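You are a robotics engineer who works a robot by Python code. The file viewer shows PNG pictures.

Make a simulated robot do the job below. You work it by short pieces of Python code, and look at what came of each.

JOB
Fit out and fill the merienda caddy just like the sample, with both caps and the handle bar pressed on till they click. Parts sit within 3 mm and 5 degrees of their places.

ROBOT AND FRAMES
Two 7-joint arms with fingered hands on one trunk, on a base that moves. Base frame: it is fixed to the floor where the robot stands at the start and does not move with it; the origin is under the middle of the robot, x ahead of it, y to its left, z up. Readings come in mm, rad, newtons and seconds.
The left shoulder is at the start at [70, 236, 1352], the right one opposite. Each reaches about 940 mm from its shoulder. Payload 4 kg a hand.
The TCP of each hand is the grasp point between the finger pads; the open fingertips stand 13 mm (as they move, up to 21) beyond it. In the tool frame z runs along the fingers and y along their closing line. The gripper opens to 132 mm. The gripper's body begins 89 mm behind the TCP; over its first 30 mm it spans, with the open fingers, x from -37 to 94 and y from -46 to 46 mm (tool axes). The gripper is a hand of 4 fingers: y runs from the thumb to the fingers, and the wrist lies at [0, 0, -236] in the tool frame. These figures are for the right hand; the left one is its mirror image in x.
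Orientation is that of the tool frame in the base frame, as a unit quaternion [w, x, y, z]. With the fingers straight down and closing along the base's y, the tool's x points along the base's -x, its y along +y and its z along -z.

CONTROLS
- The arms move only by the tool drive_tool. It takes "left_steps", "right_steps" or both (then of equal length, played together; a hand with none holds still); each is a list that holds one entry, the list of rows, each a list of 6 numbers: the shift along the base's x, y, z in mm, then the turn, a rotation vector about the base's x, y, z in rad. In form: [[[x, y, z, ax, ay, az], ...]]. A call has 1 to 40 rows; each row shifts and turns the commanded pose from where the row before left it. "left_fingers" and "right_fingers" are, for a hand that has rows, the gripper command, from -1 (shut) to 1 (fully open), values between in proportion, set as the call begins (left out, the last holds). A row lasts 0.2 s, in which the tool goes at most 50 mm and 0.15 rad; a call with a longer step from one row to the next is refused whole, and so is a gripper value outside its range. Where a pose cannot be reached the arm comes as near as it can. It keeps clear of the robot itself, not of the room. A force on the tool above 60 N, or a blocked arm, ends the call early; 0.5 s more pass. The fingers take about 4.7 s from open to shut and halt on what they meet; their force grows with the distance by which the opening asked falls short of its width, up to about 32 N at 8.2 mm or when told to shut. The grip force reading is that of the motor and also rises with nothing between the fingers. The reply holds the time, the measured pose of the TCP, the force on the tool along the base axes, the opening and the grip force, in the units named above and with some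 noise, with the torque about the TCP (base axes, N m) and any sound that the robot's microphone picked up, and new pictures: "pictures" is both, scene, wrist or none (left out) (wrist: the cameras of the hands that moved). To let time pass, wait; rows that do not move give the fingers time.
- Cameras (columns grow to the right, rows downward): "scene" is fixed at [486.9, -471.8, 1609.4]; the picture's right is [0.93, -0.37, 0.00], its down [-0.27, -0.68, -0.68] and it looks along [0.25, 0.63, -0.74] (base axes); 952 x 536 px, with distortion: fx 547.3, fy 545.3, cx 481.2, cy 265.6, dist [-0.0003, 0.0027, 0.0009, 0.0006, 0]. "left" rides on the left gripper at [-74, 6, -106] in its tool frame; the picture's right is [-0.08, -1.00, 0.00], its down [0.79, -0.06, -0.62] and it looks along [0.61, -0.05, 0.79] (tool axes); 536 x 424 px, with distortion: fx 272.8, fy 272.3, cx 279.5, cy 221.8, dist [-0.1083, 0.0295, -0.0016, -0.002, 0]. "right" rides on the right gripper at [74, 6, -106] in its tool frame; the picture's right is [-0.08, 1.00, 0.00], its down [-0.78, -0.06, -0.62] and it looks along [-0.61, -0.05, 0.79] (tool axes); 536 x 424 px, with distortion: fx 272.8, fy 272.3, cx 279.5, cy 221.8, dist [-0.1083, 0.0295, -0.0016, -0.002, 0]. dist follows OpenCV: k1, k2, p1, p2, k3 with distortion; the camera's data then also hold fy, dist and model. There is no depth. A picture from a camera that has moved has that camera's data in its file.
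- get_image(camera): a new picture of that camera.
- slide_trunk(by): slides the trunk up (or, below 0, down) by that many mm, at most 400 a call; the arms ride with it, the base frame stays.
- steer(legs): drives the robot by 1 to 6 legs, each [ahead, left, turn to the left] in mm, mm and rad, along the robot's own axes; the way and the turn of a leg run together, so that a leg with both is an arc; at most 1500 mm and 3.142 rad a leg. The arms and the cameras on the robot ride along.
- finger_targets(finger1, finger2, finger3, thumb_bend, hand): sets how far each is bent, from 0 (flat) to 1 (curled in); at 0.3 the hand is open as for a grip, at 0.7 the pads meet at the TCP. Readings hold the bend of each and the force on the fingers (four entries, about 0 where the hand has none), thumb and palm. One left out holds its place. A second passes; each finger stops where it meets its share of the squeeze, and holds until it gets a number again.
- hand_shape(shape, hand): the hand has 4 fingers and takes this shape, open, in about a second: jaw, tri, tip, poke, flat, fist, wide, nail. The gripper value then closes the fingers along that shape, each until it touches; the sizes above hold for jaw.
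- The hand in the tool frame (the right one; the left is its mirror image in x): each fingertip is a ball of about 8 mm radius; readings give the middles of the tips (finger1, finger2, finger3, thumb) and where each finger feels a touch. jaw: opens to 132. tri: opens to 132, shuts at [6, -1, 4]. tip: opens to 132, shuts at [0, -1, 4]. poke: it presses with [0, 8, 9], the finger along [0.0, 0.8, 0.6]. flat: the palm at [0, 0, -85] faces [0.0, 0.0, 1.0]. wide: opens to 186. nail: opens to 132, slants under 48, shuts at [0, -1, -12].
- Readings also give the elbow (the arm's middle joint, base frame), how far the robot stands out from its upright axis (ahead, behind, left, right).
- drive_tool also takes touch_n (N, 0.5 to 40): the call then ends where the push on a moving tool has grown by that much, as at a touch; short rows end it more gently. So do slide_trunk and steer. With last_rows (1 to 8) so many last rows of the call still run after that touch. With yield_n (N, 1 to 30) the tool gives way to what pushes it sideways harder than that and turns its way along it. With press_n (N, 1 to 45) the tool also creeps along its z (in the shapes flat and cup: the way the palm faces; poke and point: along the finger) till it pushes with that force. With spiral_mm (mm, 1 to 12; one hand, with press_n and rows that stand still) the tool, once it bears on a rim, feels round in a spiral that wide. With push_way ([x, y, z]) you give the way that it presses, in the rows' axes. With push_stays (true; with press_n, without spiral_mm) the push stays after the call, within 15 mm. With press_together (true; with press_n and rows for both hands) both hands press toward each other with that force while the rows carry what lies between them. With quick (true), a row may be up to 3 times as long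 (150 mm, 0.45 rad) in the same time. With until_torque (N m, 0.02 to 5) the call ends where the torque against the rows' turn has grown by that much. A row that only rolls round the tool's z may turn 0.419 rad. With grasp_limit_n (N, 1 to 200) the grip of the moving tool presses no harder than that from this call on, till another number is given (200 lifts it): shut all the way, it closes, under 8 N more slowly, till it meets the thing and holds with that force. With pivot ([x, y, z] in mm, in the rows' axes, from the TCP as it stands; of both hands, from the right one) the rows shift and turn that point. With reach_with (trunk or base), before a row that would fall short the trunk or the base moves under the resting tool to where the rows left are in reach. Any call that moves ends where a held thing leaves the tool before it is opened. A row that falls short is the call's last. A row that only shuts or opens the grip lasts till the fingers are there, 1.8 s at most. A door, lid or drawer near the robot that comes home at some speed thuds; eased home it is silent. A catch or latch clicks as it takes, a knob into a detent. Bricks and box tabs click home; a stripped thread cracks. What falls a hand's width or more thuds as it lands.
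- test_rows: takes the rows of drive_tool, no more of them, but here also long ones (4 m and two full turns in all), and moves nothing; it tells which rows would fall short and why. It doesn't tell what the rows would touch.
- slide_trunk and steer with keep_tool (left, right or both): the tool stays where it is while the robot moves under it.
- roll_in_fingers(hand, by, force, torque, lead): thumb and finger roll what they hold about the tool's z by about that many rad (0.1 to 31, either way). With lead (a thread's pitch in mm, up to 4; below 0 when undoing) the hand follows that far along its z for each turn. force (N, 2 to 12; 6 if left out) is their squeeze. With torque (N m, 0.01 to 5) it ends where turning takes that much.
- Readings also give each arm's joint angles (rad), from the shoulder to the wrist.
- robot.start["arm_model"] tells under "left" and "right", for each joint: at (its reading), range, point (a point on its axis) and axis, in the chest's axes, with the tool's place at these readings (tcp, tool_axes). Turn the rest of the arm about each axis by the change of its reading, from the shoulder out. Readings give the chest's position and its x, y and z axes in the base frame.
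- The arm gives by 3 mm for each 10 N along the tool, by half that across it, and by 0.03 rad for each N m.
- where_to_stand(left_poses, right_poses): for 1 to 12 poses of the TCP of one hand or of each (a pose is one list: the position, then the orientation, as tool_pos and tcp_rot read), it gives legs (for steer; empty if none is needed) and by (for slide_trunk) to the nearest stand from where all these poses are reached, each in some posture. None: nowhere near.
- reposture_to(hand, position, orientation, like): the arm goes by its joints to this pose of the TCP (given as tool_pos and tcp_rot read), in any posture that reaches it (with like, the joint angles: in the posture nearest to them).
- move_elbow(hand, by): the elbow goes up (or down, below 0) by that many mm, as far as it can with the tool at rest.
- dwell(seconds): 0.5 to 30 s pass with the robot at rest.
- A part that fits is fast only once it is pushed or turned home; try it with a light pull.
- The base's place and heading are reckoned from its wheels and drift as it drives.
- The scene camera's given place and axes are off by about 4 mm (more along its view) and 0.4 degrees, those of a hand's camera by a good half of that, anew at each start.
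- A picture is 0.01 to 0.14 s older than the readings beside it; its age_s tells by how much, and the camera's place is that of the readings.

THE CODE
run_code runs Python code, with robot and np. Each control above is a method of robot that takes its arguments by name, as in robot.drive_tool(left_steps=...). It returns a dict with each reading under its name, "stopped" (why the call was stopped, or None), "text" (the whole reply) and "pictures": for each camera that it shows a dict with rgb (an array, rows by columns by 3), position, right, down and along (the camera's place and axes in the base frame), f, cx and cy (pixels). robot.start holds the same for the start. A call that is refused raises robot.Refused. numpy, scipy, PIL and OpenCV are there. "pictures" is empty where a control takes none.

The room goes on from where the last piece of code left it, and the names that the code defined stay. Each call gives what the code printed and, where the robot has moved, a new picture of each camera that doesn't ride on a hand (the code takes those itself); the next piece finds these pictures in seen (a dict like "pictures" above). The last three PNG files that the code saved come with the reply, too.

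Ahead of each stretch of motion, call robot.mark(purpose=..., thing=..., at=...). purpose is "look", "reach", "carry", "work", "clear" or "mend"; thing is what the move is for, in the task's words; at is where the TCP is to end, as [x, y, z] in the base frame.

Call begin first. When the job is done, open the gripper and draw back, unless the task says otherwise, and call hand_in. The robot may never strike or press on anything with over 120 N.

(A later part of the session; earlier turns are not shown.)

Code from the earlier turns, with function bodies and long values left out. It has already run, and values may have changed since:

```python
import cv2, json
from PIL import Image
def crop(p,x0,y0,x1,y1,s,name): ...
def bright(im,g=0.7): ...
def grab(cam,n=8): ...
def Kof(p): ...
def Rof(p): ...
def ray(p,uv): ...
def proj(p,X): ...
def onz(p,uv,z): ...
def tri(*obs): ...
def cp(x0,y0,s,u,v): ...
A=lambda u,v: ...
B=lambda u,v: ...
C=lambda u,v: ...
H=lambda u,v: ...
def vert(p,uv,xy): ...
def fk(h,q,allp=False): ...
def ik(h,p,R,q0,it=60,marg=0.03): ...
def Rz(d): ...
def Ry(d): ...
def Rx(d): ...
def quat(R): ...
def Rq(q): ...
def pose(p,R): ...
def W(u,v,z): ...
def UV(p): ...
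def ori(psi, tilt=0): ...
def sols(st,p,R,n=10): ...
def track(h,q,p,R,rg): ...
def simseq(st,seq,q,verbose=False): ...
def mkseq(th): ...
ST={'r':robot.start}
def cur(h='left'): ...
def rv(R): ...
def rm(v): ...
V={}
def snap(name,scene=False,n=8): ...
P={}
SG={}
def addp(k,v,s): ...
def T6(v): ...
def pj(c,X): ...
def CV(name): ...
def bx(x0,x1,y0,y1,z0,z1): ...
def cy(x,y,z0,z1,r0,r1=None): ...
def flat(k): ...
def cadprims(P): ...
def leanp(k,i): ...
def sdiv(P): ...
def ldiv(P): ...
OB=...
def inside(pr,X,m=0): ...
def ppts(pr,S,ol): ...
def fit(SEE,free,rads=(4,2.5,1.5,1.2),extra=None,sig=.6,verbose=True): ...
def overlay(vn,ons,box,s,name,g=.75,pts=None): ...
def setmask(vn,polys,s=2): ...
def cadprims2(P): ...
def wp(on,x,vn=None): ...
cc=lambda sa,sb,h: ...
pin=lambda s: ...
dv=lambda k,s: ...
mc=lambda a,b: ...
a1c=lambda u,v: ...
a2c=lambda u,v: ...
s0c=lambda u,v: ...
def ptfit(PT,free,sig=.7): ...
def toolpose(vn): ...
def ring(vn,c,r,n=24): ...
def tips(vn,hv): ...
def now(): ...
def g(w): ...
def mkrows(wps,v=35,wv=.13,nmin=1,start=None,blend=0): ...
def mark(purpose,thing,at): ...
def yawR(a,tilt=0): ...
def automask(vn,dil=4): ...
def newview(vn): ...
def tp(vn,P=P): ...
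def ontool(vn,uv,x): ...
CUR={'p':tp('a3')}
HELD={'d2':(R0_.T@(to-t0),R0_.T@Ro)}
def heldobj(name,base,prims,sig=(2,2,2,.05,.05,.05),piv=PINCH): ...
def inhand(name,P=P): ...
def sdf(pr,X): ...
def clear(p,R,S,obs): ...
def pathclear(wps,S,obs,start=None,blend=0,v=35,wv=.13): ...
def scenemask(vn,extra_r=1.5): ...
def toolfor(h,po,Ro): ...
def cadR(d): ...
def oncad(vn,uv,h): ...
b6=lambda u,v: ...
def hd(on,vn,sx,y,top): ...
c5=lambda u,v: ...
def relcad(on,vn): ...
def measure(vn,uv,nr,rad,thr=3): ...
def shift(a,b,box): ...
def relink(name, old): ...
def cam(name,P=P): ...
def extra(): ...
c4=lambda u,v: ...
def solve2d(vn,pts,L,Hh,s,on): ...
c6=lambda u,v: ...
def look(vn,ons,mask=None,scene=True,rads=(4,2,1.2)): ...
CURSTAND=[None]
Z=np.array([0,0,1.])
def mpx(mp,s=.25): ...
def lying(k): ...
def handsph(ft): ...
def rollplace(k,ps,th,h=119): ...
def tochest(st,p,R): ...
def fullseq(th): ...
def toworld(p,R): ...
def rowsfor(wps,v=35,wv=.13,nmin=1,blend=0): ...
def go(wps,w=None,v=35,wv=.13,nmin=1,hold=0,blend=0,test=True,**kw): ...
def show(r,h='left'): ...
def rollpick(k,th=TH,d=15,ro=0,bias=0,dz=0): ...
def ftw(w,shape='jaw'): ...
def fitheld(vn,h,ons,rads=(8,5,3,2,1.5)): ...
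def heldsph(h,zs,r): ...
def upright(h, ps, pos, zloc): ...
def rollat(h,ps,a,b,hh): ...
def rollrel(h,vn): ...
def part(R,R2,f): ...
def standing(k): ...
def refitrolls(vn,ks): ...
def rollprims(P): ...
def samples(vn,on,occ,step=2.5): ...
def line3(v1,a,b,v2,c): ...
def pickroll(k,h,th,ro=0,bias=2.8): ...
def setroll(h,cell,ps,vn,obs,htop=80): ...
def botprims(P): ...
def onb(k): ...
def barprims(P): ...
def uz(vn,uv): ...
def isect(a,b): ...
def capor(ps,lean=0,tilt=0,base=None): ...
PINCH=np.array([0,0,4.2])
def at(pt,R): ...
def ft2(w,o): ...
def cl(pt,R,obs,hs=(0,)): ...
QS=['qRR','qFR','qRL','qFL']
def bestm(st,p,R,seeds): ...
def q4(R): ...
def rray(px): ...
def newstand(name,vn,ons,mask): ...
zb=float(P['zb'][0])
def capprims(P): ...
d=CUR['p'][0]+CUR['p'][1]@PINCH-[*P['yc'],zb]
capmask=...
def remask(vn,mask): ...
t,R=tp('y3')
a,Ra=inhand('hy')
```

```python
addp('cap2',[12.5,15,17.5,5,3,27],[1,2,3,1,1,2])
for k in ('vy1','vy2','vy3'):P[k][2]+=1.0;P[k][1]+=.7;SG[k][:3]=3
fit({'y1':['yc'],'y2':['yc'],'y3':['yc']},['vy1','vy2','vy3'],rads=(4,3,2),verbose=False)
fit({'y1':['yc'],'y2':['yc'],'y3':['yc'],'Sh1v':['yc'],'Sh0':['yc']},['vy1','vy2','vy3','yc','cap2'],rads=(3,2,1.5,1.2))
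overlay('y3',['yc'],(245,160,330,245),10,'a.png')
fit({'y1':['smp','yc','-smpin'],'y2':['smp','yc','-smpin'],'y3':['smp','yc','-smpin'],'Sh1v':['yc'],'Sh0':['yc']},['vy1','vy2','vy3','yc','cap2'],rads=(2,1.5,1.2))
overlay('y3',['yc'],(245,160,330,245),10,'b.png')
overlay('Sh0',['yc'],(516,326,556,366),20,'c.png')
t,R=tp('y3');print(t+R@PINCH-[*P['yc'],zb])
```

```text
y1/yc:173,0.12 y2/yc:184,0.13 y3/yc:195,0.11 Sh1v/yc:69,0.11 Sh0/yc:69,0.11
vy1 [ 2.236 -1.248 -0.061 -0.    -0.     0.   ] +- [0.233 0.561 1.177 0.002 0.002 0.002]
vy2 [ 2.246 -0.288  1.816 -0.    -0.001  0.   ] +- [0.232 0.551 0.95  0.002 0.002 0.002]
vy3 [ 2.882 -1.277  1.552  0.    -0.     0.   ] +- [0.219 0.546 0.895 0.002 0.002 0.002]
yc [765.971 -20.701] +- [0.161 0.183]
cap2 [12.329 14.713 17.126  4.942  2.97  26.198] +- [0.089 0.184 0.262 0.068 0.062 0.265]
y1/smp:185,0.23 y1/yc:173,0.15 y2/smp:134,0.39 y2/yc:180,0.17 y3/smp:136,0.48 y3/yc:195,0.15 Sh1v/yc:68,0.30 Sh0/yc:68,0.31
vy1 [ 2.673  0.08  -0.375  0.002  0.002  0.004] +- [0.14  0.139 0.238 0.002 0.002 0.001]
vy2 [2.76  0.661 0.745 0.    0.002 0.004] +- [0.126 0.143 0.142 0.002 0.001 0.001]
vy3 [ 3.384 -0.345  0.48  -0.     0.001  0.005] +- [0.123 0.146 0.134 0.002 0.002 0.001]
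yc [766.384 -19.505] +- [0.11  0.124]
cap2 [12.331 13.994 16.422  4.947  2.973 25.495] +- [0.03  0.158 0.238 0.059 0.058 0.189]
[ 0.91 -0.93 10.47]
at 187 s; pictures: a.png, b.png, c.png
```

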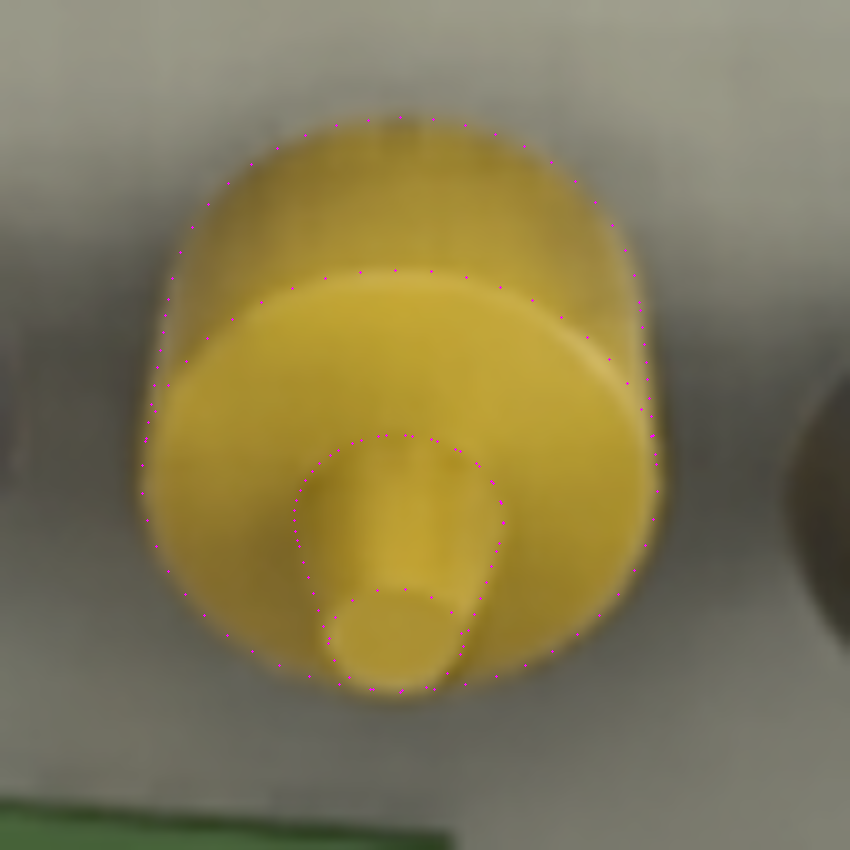

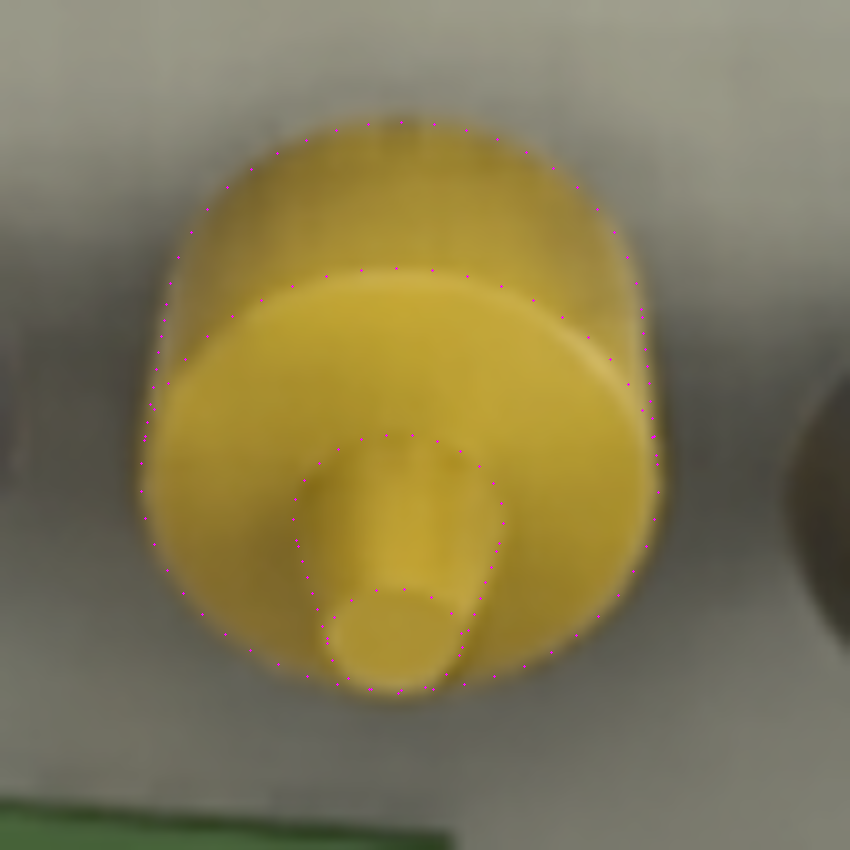

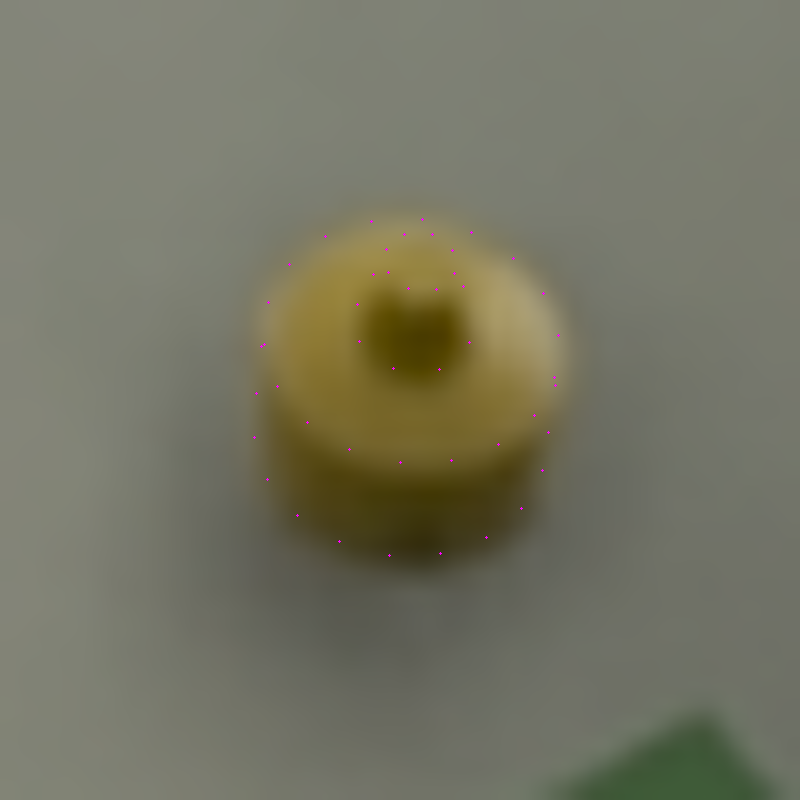

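```python
fit({'y1':['yc'],'y2':['yc'],'y3':['yc'],'Sh1v':['yc'],'Sh0':['yc']},['vy1','vy2','vy3','yc','cap2'],rads=(3,2,1.5,1.2))
t,R=tp('y3');heldobj('hy',(R.T@(np.array([*P['yc'],zb])-t),R.T),capprims,sig=(1,2,1,.08,.08,.001))
fit({'y4':['hy']},['hy'],rads=(5,3,2,1.2))
a,Ra=inhand('hy');print(HELD['hy'][0],a,Ra[:,2],np.degrees(P['hy'][3:]))
CUR['p']=tp('y3')
p,R=CUR['p']
tgt=upright('hy',92,[*P['yb'],zb+83+20],0)
wps=[(p+25*Z,R),(p+.35*(tgt[0]-p)*[1,1,0]+105*Z,tgt[1]),(tgt[0]+np.array([-6,-18,18.]),tgt[1]),tgt]
Sc=np.vstack([handsph(ST['r']['left_fingertips']),heldsph('hy',[7],14)])
print(pathclear(wps,Sc,['cad','smp','smpin','yb']+QS,blend=1,v=28))
print(clear(*upright('hy',92,[*P['yb'],zb+72],0),Sc,['cad','bar']+QS))
mark('carry','yellow cap',tgt[0]-28*Z)
go(wps,blend=1,v=28)
look('y5',['cad','mat','yb','smp','-smpin','-hy'],capmask)
overlay('y5',['cad','mat','yb','smp','-smpin','hy'],(0,0,536,424),2,'a.png')
overlay('y5',['yb','hy'],(225,95,345,245),7,'b.png')
overlay('Sy5',['yb','hy'],(495,200,565,280),12,'c.png')
```

```text
y1/yc:173,0.13 y2/yc:187,0.14 y3/yc:195,0.11 Sh1v/yc:69,0.13 Sh0/yc:69,0.11
vy1 [ 2.23  -1.232 -0.052 -0.    -0.     0.   ] +- [0.234 0.561 1.178 0.002 0.002 0.002]
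vy2 [ 2.245 -0.279  1.808 -0.    -0.001  0.   ] +- [0.233 0.551 0.95  0.002 0.002 0.002]
vy3 [ 2.886 -1.275  1.535  0.    -0.     0.   ] +- [0.22  0.546 0.896 0.002 0.002 0.002]
yc [765.965 -20.687] +- [0.161 0.184]
cap2 [12.329 14.714 17.138  4.946  2.975 26.202] +- [0.089 0.184 0.263 0.068 0.062 0.265]
y4/hy:124,0.13
hy [ 0.061 -0.94  -1.327 -0.054 -0.001 -0.   ] +- [0.234 0.082 0.346 0.007 0.006 0.001]
[-0.82  0.42 15.73] [-0.78  0.09 14.36] [ 0.   -0.03 -1.  ] [-3.09 -0.09 -0.  ]
(3.9, 'f1', 'cad', 5, 9)
(3.9, 'f1', 'cad', 5)
stop:  | t 189.8 | F [0.0, -0.8, -0.6] T [-0.01, -0.01, 0.06] | w 21.8 gf 24.1 [0.9, 22.2, 0.2, 0.0, 22.1, 0.0] | q [ 1.84  0.53 -2.2   1.24 -1.15  0.34 -0.37]
   extra {'left_touch': [[-29.9, 86.9, 0.3], [-0.3, 12.4, 2.9], None, [-0.5, -13.1, 3.1]]}
   meas [825.31 159.59 945.75] err [-3.06  3.29 -3.04] rot err deg [ 0.2  -0.2   0.16]
y5/cad:145,0.23 y5/mat:32,0.45 y5/yb:163,0.23 y5/smp:398,0.26
vy5 [ 3.459  2.501  0.668  0.002 -0.001  0.002] +- [0.075 0.063 0.175 0.001 0.001 0.   ]
   vision-cmd [ 0.66  5.62 -2.68] [ 0.3  -0.25  0.27]
at 190 s; pictures: scene, a.png, b.png, c.png
```

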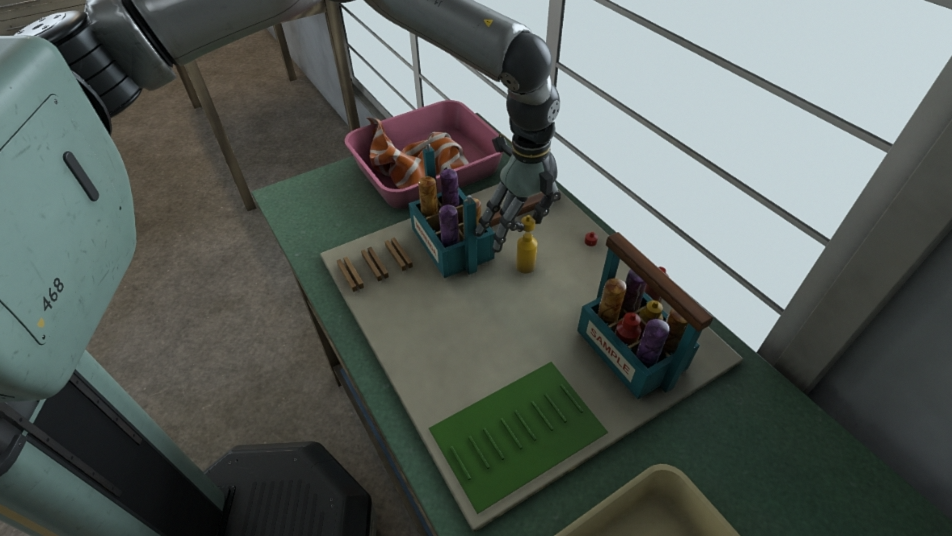

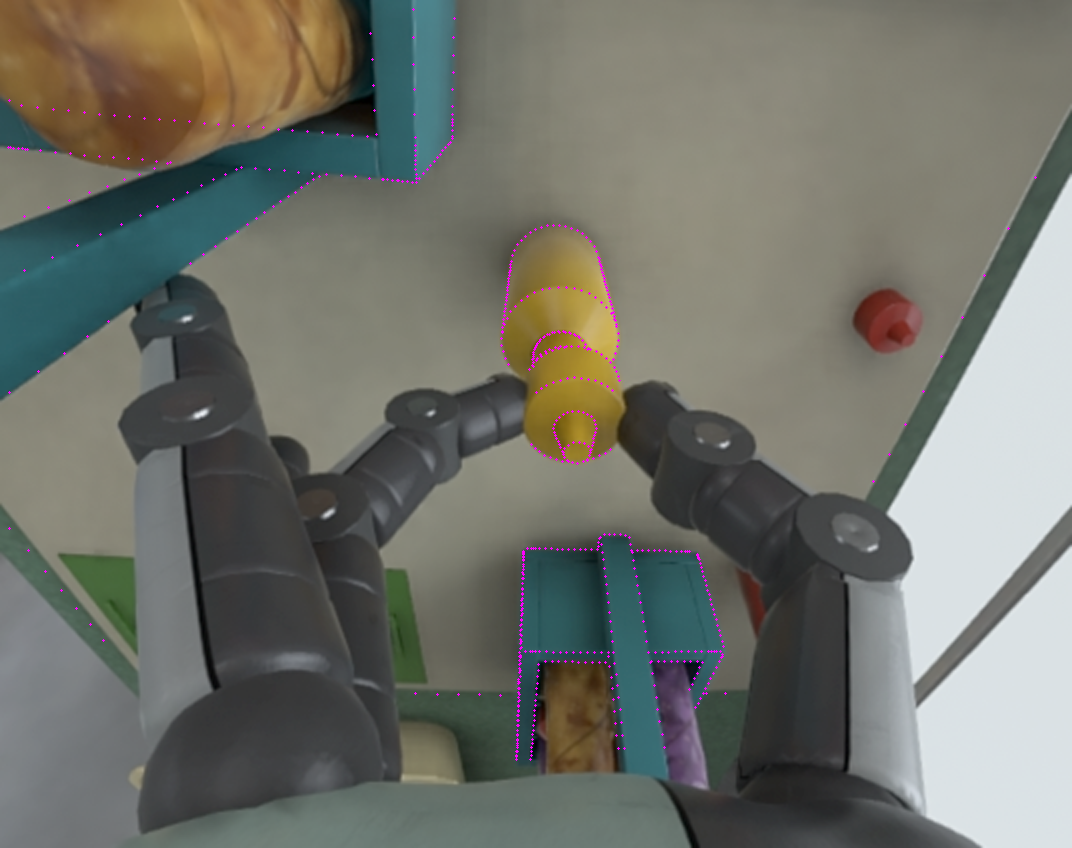

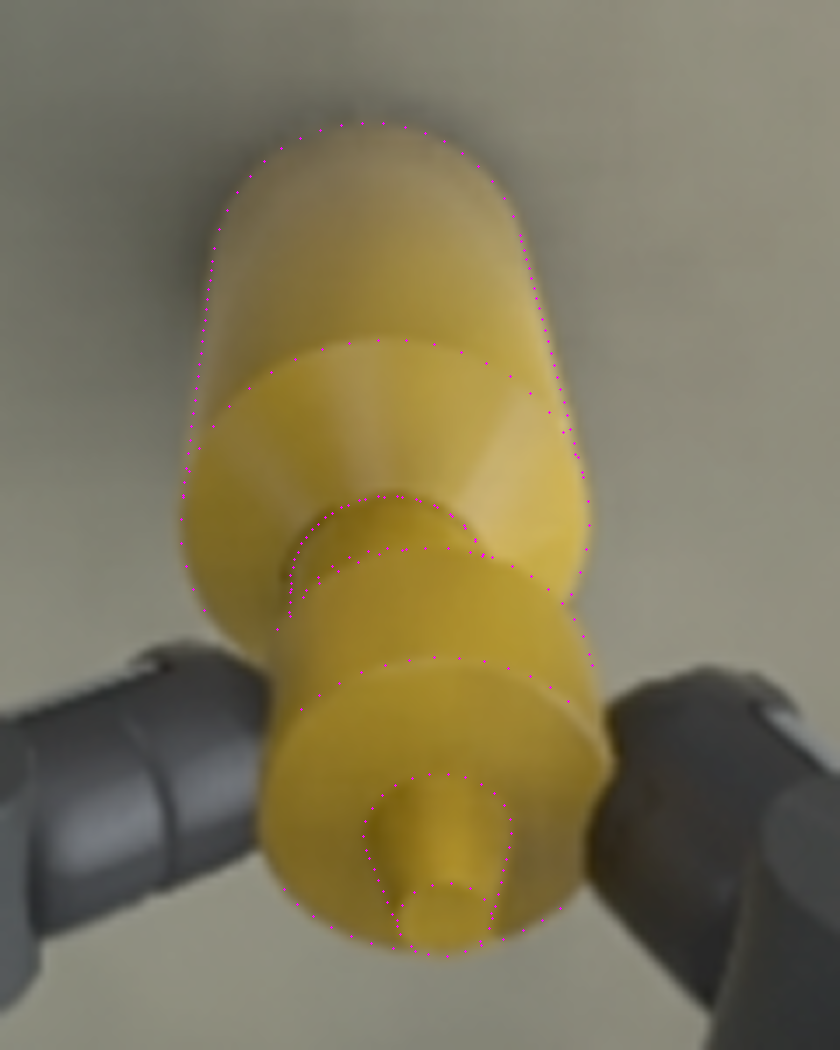

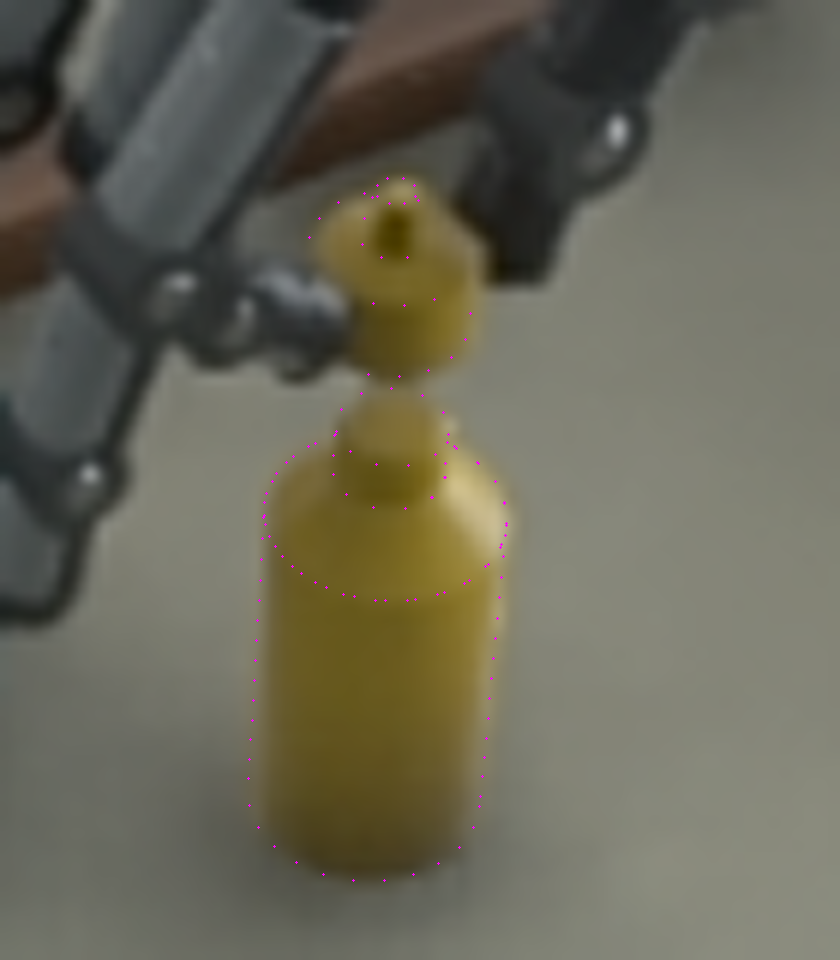

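```python
c0=P['cad'].copy()
fit({'y5':['cad','mat','yb','smp','-smpin','hy','rc','-qRR'],'Sy5':['yb','hy','cad']+['-'+q for q in QS],'Sh0':['yb'],'h0':['yb'],'h1v':['yb']},['vy5','yb','bot','hy','cad','rc'],rads=(3,2,1.5,1.2))
print(P['cad']-c0)
CUR['p']=tp('y5')
def caprel(h,b,vn):
    t,R=OB[h][0](P,vn);print('cap rel bottle',t-[*P[b],zb],'tilt',np.degrees(R[:2,2]))
caprel('hy','yb','y5');print(inhand('hy')[0])
for ps in (92,98,102,106):print(ps,clear(*upright('hy',ps,[*P['yb'],zb+72],0),Sc,['cad','bar']+QS))
overlay('y5',['yb','hy'],(225,95,345,245),7,'b.png')
```

```text
y5/cad:140,0.24 y5/mat:30,0.30 y5/yb:162,0.13 y5/smp:398,0.26 y5/hy:130,0.18 y5/rc:112,0.16 Sy5/yb:106,0.27 Sy5/hy:34,0.26 Sy5/cad:394,0.16 Sh0/yb:107,0.32 h0/yb:20,0.24 h1v/yb:40,0.26
vy5 [ 3.63   2.528  0.18   0.    -0.001  0.002] +- [0.103 0.147 0.208 0.001 0.001 0.   ]
yb [828.766 156.979] +- [0.09  0.116]
bot [18.577 63.333 71.731  8.355  8.266 82.871] +- [0.053 0.255 0.478 0.199 0.14  0.451]
hy [ 0.102 -0.938 -1.299 -0.061  0.001 -0.   ] +- [0.184 0.075 0.239 0.007 0.007 0.001]
cad [719.591 268.445   0.108] +- [0.1   0.148 0.001]
rc [977.056 171.431] +- [0.243 0.151]
[ 0.34  0.08 -0.  ]
cap rel bottle [ 0.65  5.72 99.81] tilt [ 0.09 -0.03]
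[-0.71  0.16 14.38]
92 (4.0, 'f1', 'cad', 5)
98 (12.3, 'f1', 'cad', 5)
102 (17.7, 'f1', 'cad', 5)
106 (22.8, 'f1', 'cad', 5)
at 190 s; pictures: b.png
```

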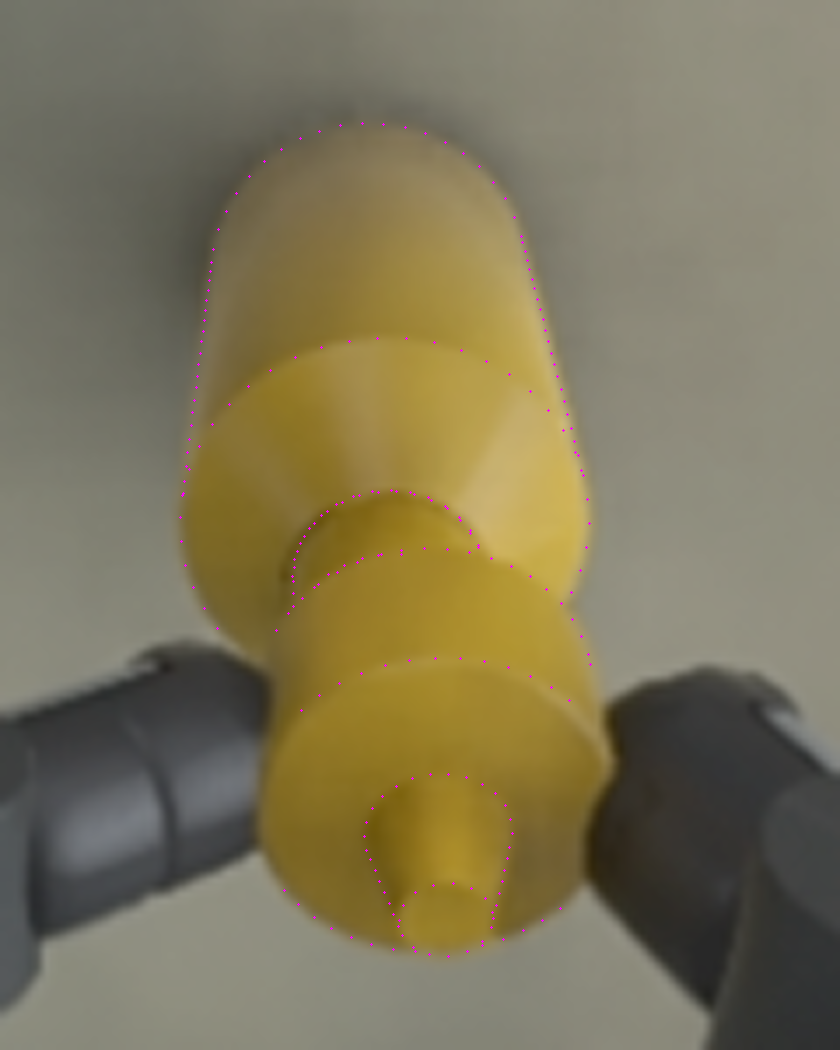

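```python
go([upright('hy',97,[*P['yb'],zb+83+9],0),upright('hy',97,[*P['yb'],zb+83+5],0)],v=6)
look('y6',['cad','mat','yb','smp','-smpin','-hy','rc','-qRR'],capmask)
fit({'y6':['cad','mat','yb','smp','-smpin','hy','rc','-qRR'],'Sy6':['yb','hy'],'y5':['cad','mat','yb','smp','-smpin','hy','rc','-qRR'],'Sy5':['yb','hy']},['vy5','vy6','yb','hy'],rads=(2,1.5,1.2))
CUR['p']=tp('y6');caprel('hy','yb','y6')
overlay('y6',['yb','hy'],(225,95,345,245),7,'b.png')
overlay('Sy6',['yb','hy'],(495,200,565,280),12,'c.png')
```

```text
stop:  | t 190.7 | F [1.1, 0.0, 0.4] T [-0.02, 0.01, -0.01] | w 21.8 gf 23.3 [0.1, 22.2, 0.1, 0.1, 22.1, 0.0] | q [ 1.8   0.52 -2.18  1.23 -1.15  0.32 -0.29]
   extra {'left_touch': [None, [0.3, 11.7, 3.4], None, [0.0, -13.2, 2.7]]}
   meas [824.88 152.94 935.3 ] err [-3.72 -3.28  1.49] rot err deg [-0.43  0.25 -0.26]
y6/cad:120,0.23 y6/mat:32,0.20 y6/yb:172,0.14 y6/smp:391,0.26 y6/rc:114,0.19
vy6 [ 1.457  3.018 -0.933  0.001 -0.004  0.001] +- [0.057 0.05  0.125 0.001 0.001 0.   ]
   vision-cmd [-0.55 -0.97  0.59] [-0.34  0.   -0.2 ]
y6/cad:121,0.25 y6/mat:34,0.21 y6/yb:171,0.13 y6/smp:389,0.25 y6/hy:121,0.13 y6/rc:115,0.20 Sy6/yb:78,0.33 Sy6/hy:34,0.23 y5/cad:139,0.26 y5/mat:30,0.30 y5/yb:162,0.14 y5/smp:399,0.27 y5/hy:130,0.17 y5/rc:112,0.17 Sy5/yb:106,0.26 Sy5/hy:36,0.28
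vy5 [ 3.64   2.539  0.157  0.    -0.001  0.001] +- [0.073 0.057 0.136 0.001 0.001 0.   ]
vy6 [ 1.477  3.038 -0.97   0.001 -0.004  0.001] +- [0.069 0.051 0.129 0.001 0.001 0.   ]
yb [828.778 157.033] +- [0.053 0.058]
hy [ 0.118 -0.93  -1.283 -0.062  0.001 -0.   ] +- [0.122 0.05  0.158 0.005 0.005 0.001]
cap rel bottle [-0.56 -1.11 88.53] tilt [0.1  0.36]
at 191 s; pictures: scene, b.png, c.png
```

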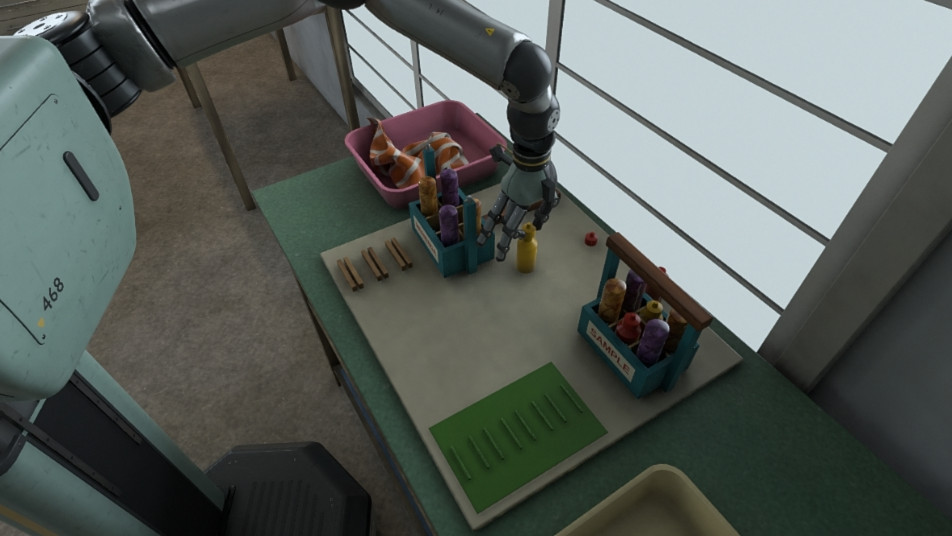

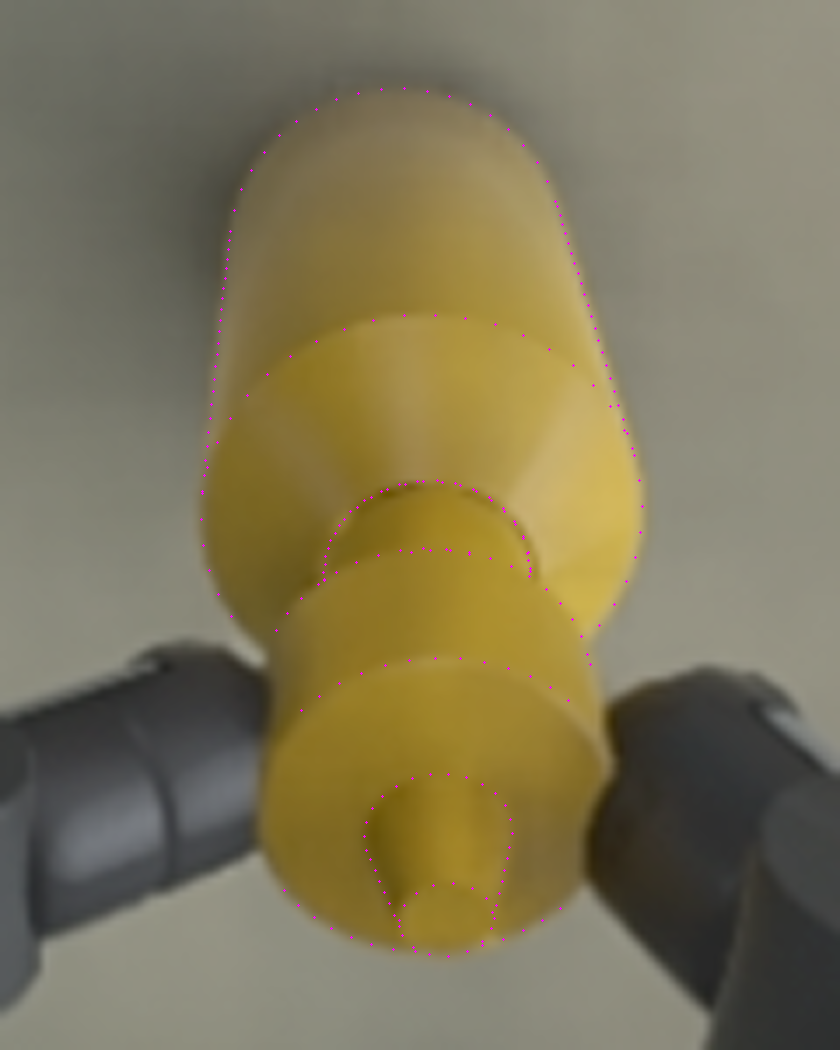

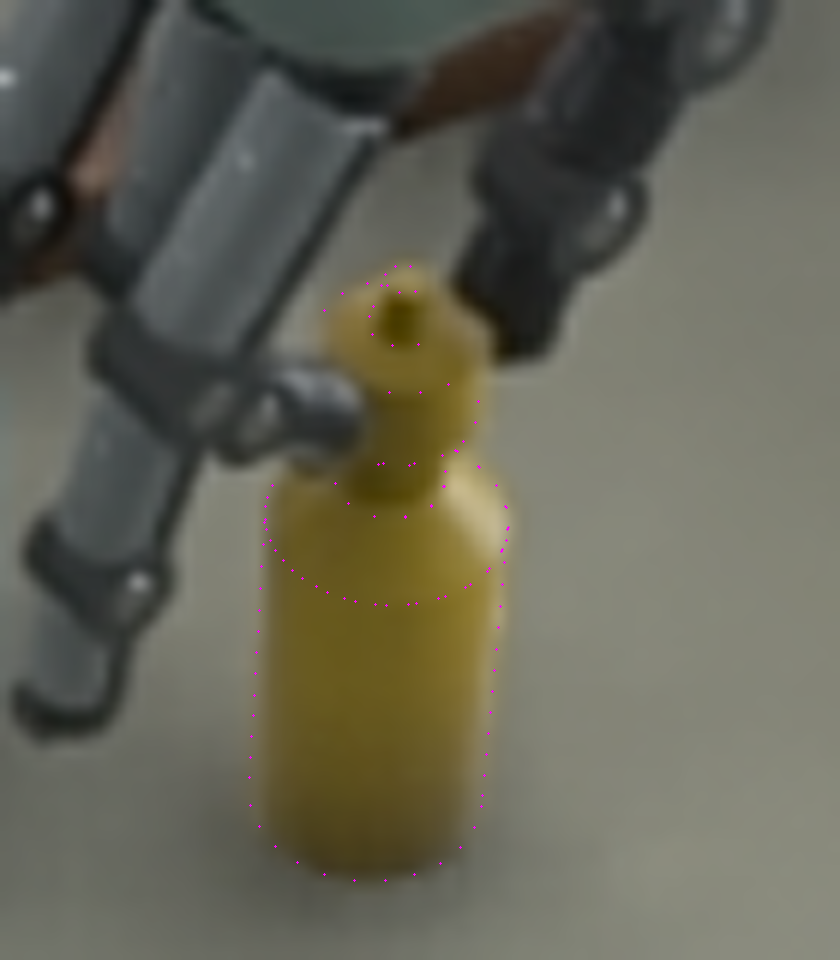

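```python
aim=np.array([*P['yb'],zb])+[0.1,0.4,0]
Rk=CUR['p'][1];a,Ra=inhand('hy')
go([(aim+85.5*Z-Rk@a,Rk),(aim+72*Z-Rk@a,Rk)],v=2,touch_n=2.5)
look('y7',['cad','mat','smp','-smpin','-hy','-yb','rc','-qRR'],capmask)
relink('hy2','hy');addp('yb2',P['yb'],[3,3]);OB['yb2']=(lambda P,vn:(np.array([*P['yb2'],P['zb'][0]]),np.eye(3)),botprims)
fit({'y7':['yb2','hy2'],'Sy7':['yb2','hy2']},['yb2','hy2'],rads=(3,2,1.5,1.2))
caprel('hy2','yb2','y7')
overlay('y7',['yb2','hy2'],(225,95,345,245),7,'b.png')
overlay('Sy7',['yb2','hy2'],(495,200,565,280),12,'c.png')
```

```text
stop: stopped in row 9 (left hand): the force on the tool changed by as much as was asked; the commanded pose now lies on the row's line, as far along as the tool got | t 193.2 | F [-0.6, 0.8, 0.1] T [0.02, -0.01, 0.0] | w 21.8 gf 23.7 [0.1, 22.1, 0.0, 0.1, 21.9, 0.0] | q [ 1.78  0.52 -2.18  1.22 -1.13  0.31 -0.29]
   extra {'left_touch': [None, [0.7, 11.8, 3.1], None, [0.6, -12.8, 4.3]]}
   meas [826.25 153.63 922.37] err [-2.48 -3.16  4.54] rot err deg [-0.09  0.19 -0.11]
y7/cad:118,0.20 y7/mat:26,0.15 y7/smp:376,0.29 y7/rc:120,0.21
vy7 [ 2.165  3.361  0.461  0.003 -0.002  0.001] +- [0.078 0.052 0.177 0.001 0.001 0.   ]
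   vision-cmd [ 2.95  2.82 -0.74] [ 0.17 -0.1   0.04]
y7/yb2:122,0.23 y7/hy2:123,0.16 Sy7/yb2:61,0.23 Sy7/hy2:31,0.31
yb2 [829.163 156.803] +- [0.063 0.078]
hy2 [ 0.354 -0.005  0.346 -0.005 -0.003 -0.   ] +- [0.214 0.085 0.263 0.009 0.008 0.03 ]
cap rel bottle [ 0.2  -0.01 75.46] tilt [0.5  0.17]
at 193 s; pictures: scene, b.png, c.png
```

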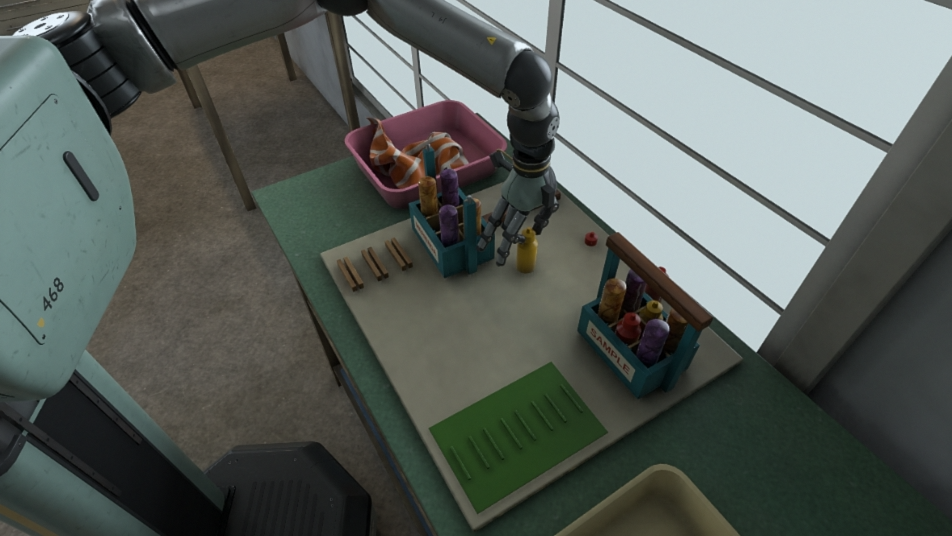

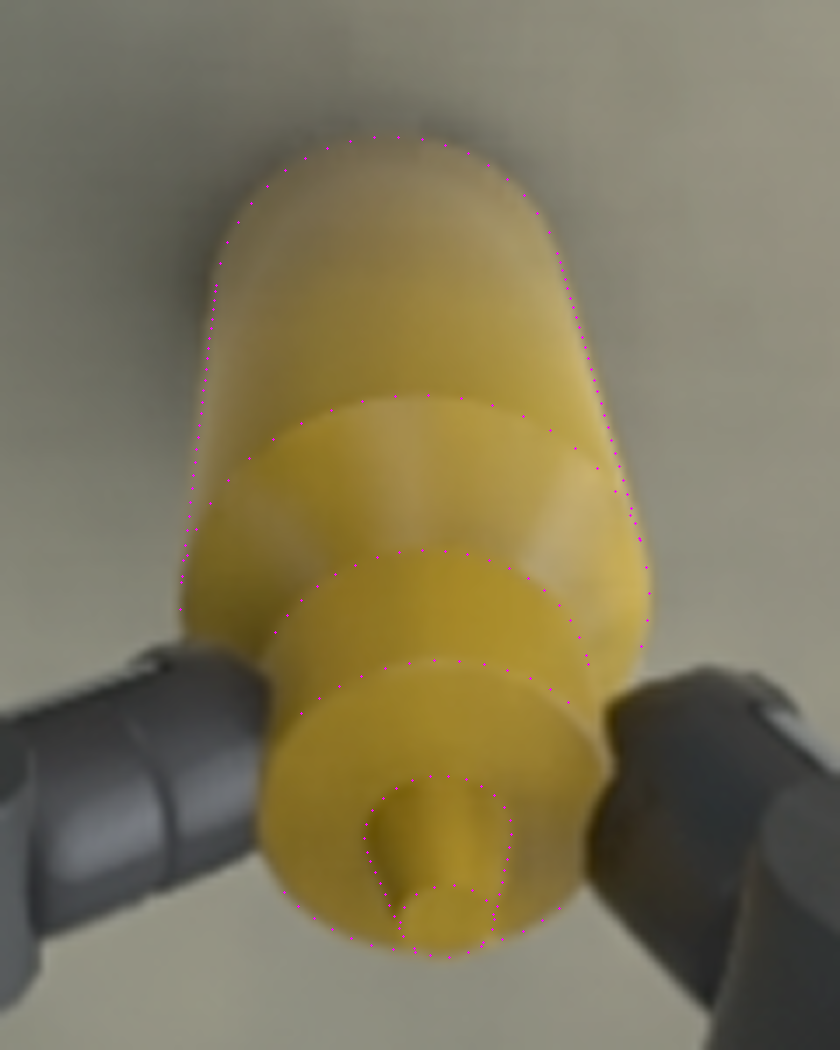

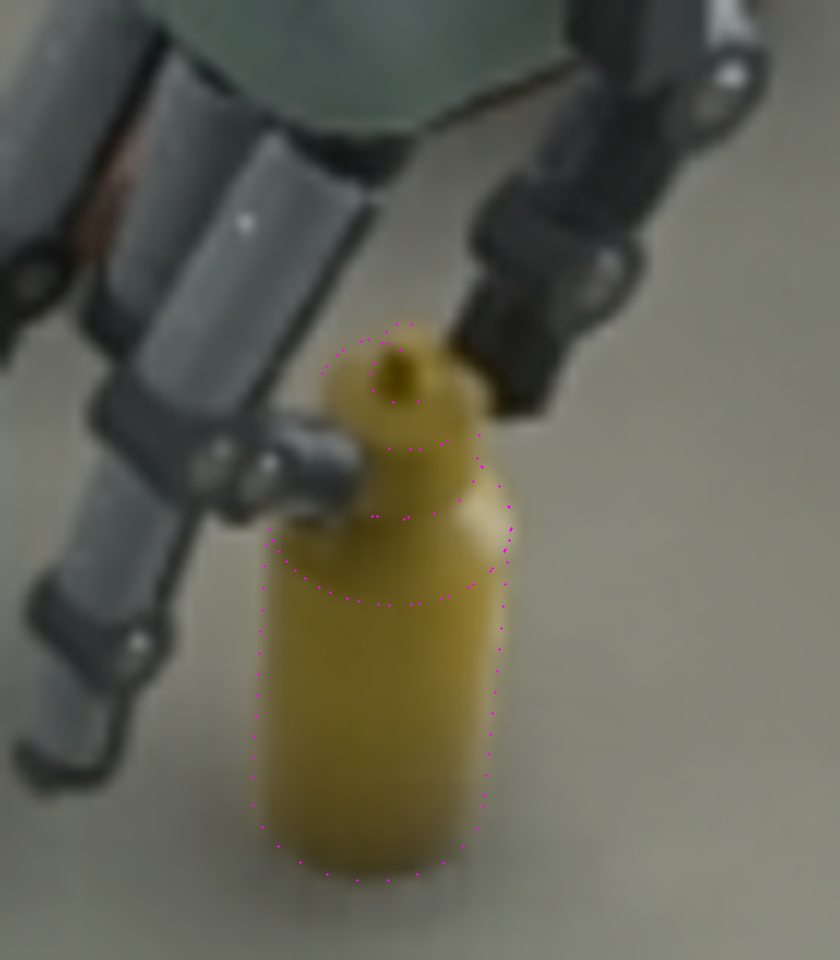

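```python
p,R=CUR['p'];py7=(p.copy(),R.copy())
mark('work','yellow cap',p-3*Z)
r=go([(p-7*Z,R)],v=1.2,touch_n=22)
print([l for l in r['text'].split('\n') if not l.startswith(('right_','left_','chest'))])
snap('y8',True);newview('y8');V['y8']['stand']=CURSTAND[0];remask('y8',capmask);scenemask('y8')
fit({'y8':['cad','mat','smp','-smpin','-hy2','-yb2','rc','-qRR']},['vy8'],rads=(4,2,1.2))
relink('hy3','hy2')
fit({'y8':['yb2','hy3'],'Sy8':['yb2','hy3']},['yb2','hy3'],rads=(3,2,1.5,1.2))
caprel('hy3','yb2','y8');print(tp('y8')[0]-py7[0])
overlay('y8',['yb2','hy3'],(225,95,345,245),7,'b.png')
overlay('Sy8',['yb2','hy3'],(495,200,565,280),12,'c.png')
```

```text
stop:  | t 194.7 | F [-1.5, 1.2, 9.0] T [-0.01, 0.09, -0.01] | w 21.9 gf 24.7 [0.0, 24.3, 0.1, 0.2, 23.7, 0.0] | q [ 1.77  0.52 -2.18  1.21 -1.13  0.31 -0.29]
   extra {'left_touch': [None, [-0.7, 11.3, 2.8], None, [0.2, -13.2, 2.2]], 'heard': 'snap'}
   meas [826.19 153.04 918.89] err [-3.01 -3.41  4.25] rot err deg [-0.16  0.02 -0.02]
['clock: 194.7', "left joints allow a turn about the tool's z of: [2.793, -3.491]", 'trunk travel left (down, up): [-763.0, 177.0]', 'robot x, y, heading: [120.5, 94.1, -0.334]', 'stands out: [708.0, 288.0, 467.0, 653.0]', 'heard: snap']
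y8/cad:113,0.20 y8/mat:26,0.16 y8/smp:374,0.29 y8/rc:120,0.21
vy8 [ 2.85   3.134  0.303  0.002 -0.002  0.002] +- [0.076 0.051 0.171 0.001 0.001 0.   ]
y8/yb2:117,0.27 y8/hy3:127,0.17 Sy8/yb2:55,0.25 Sy8/hy3:30,0.18
yb2 [829.46  156.564] +- [0.076 0.112]
hy3 [ 0.032 -0.079 -1.628  0.013 -0.008 -0.   ] +- [0.206 0.079 0.245 0.008 0.008 0.03 ]
cap rel bottle [ 0.02 -0.3  74.27] tilt [-0.21 -0.37]
[-0.04 -0.61 -2.83]
at 195 s; pictures: scene, b.png, c.png
```

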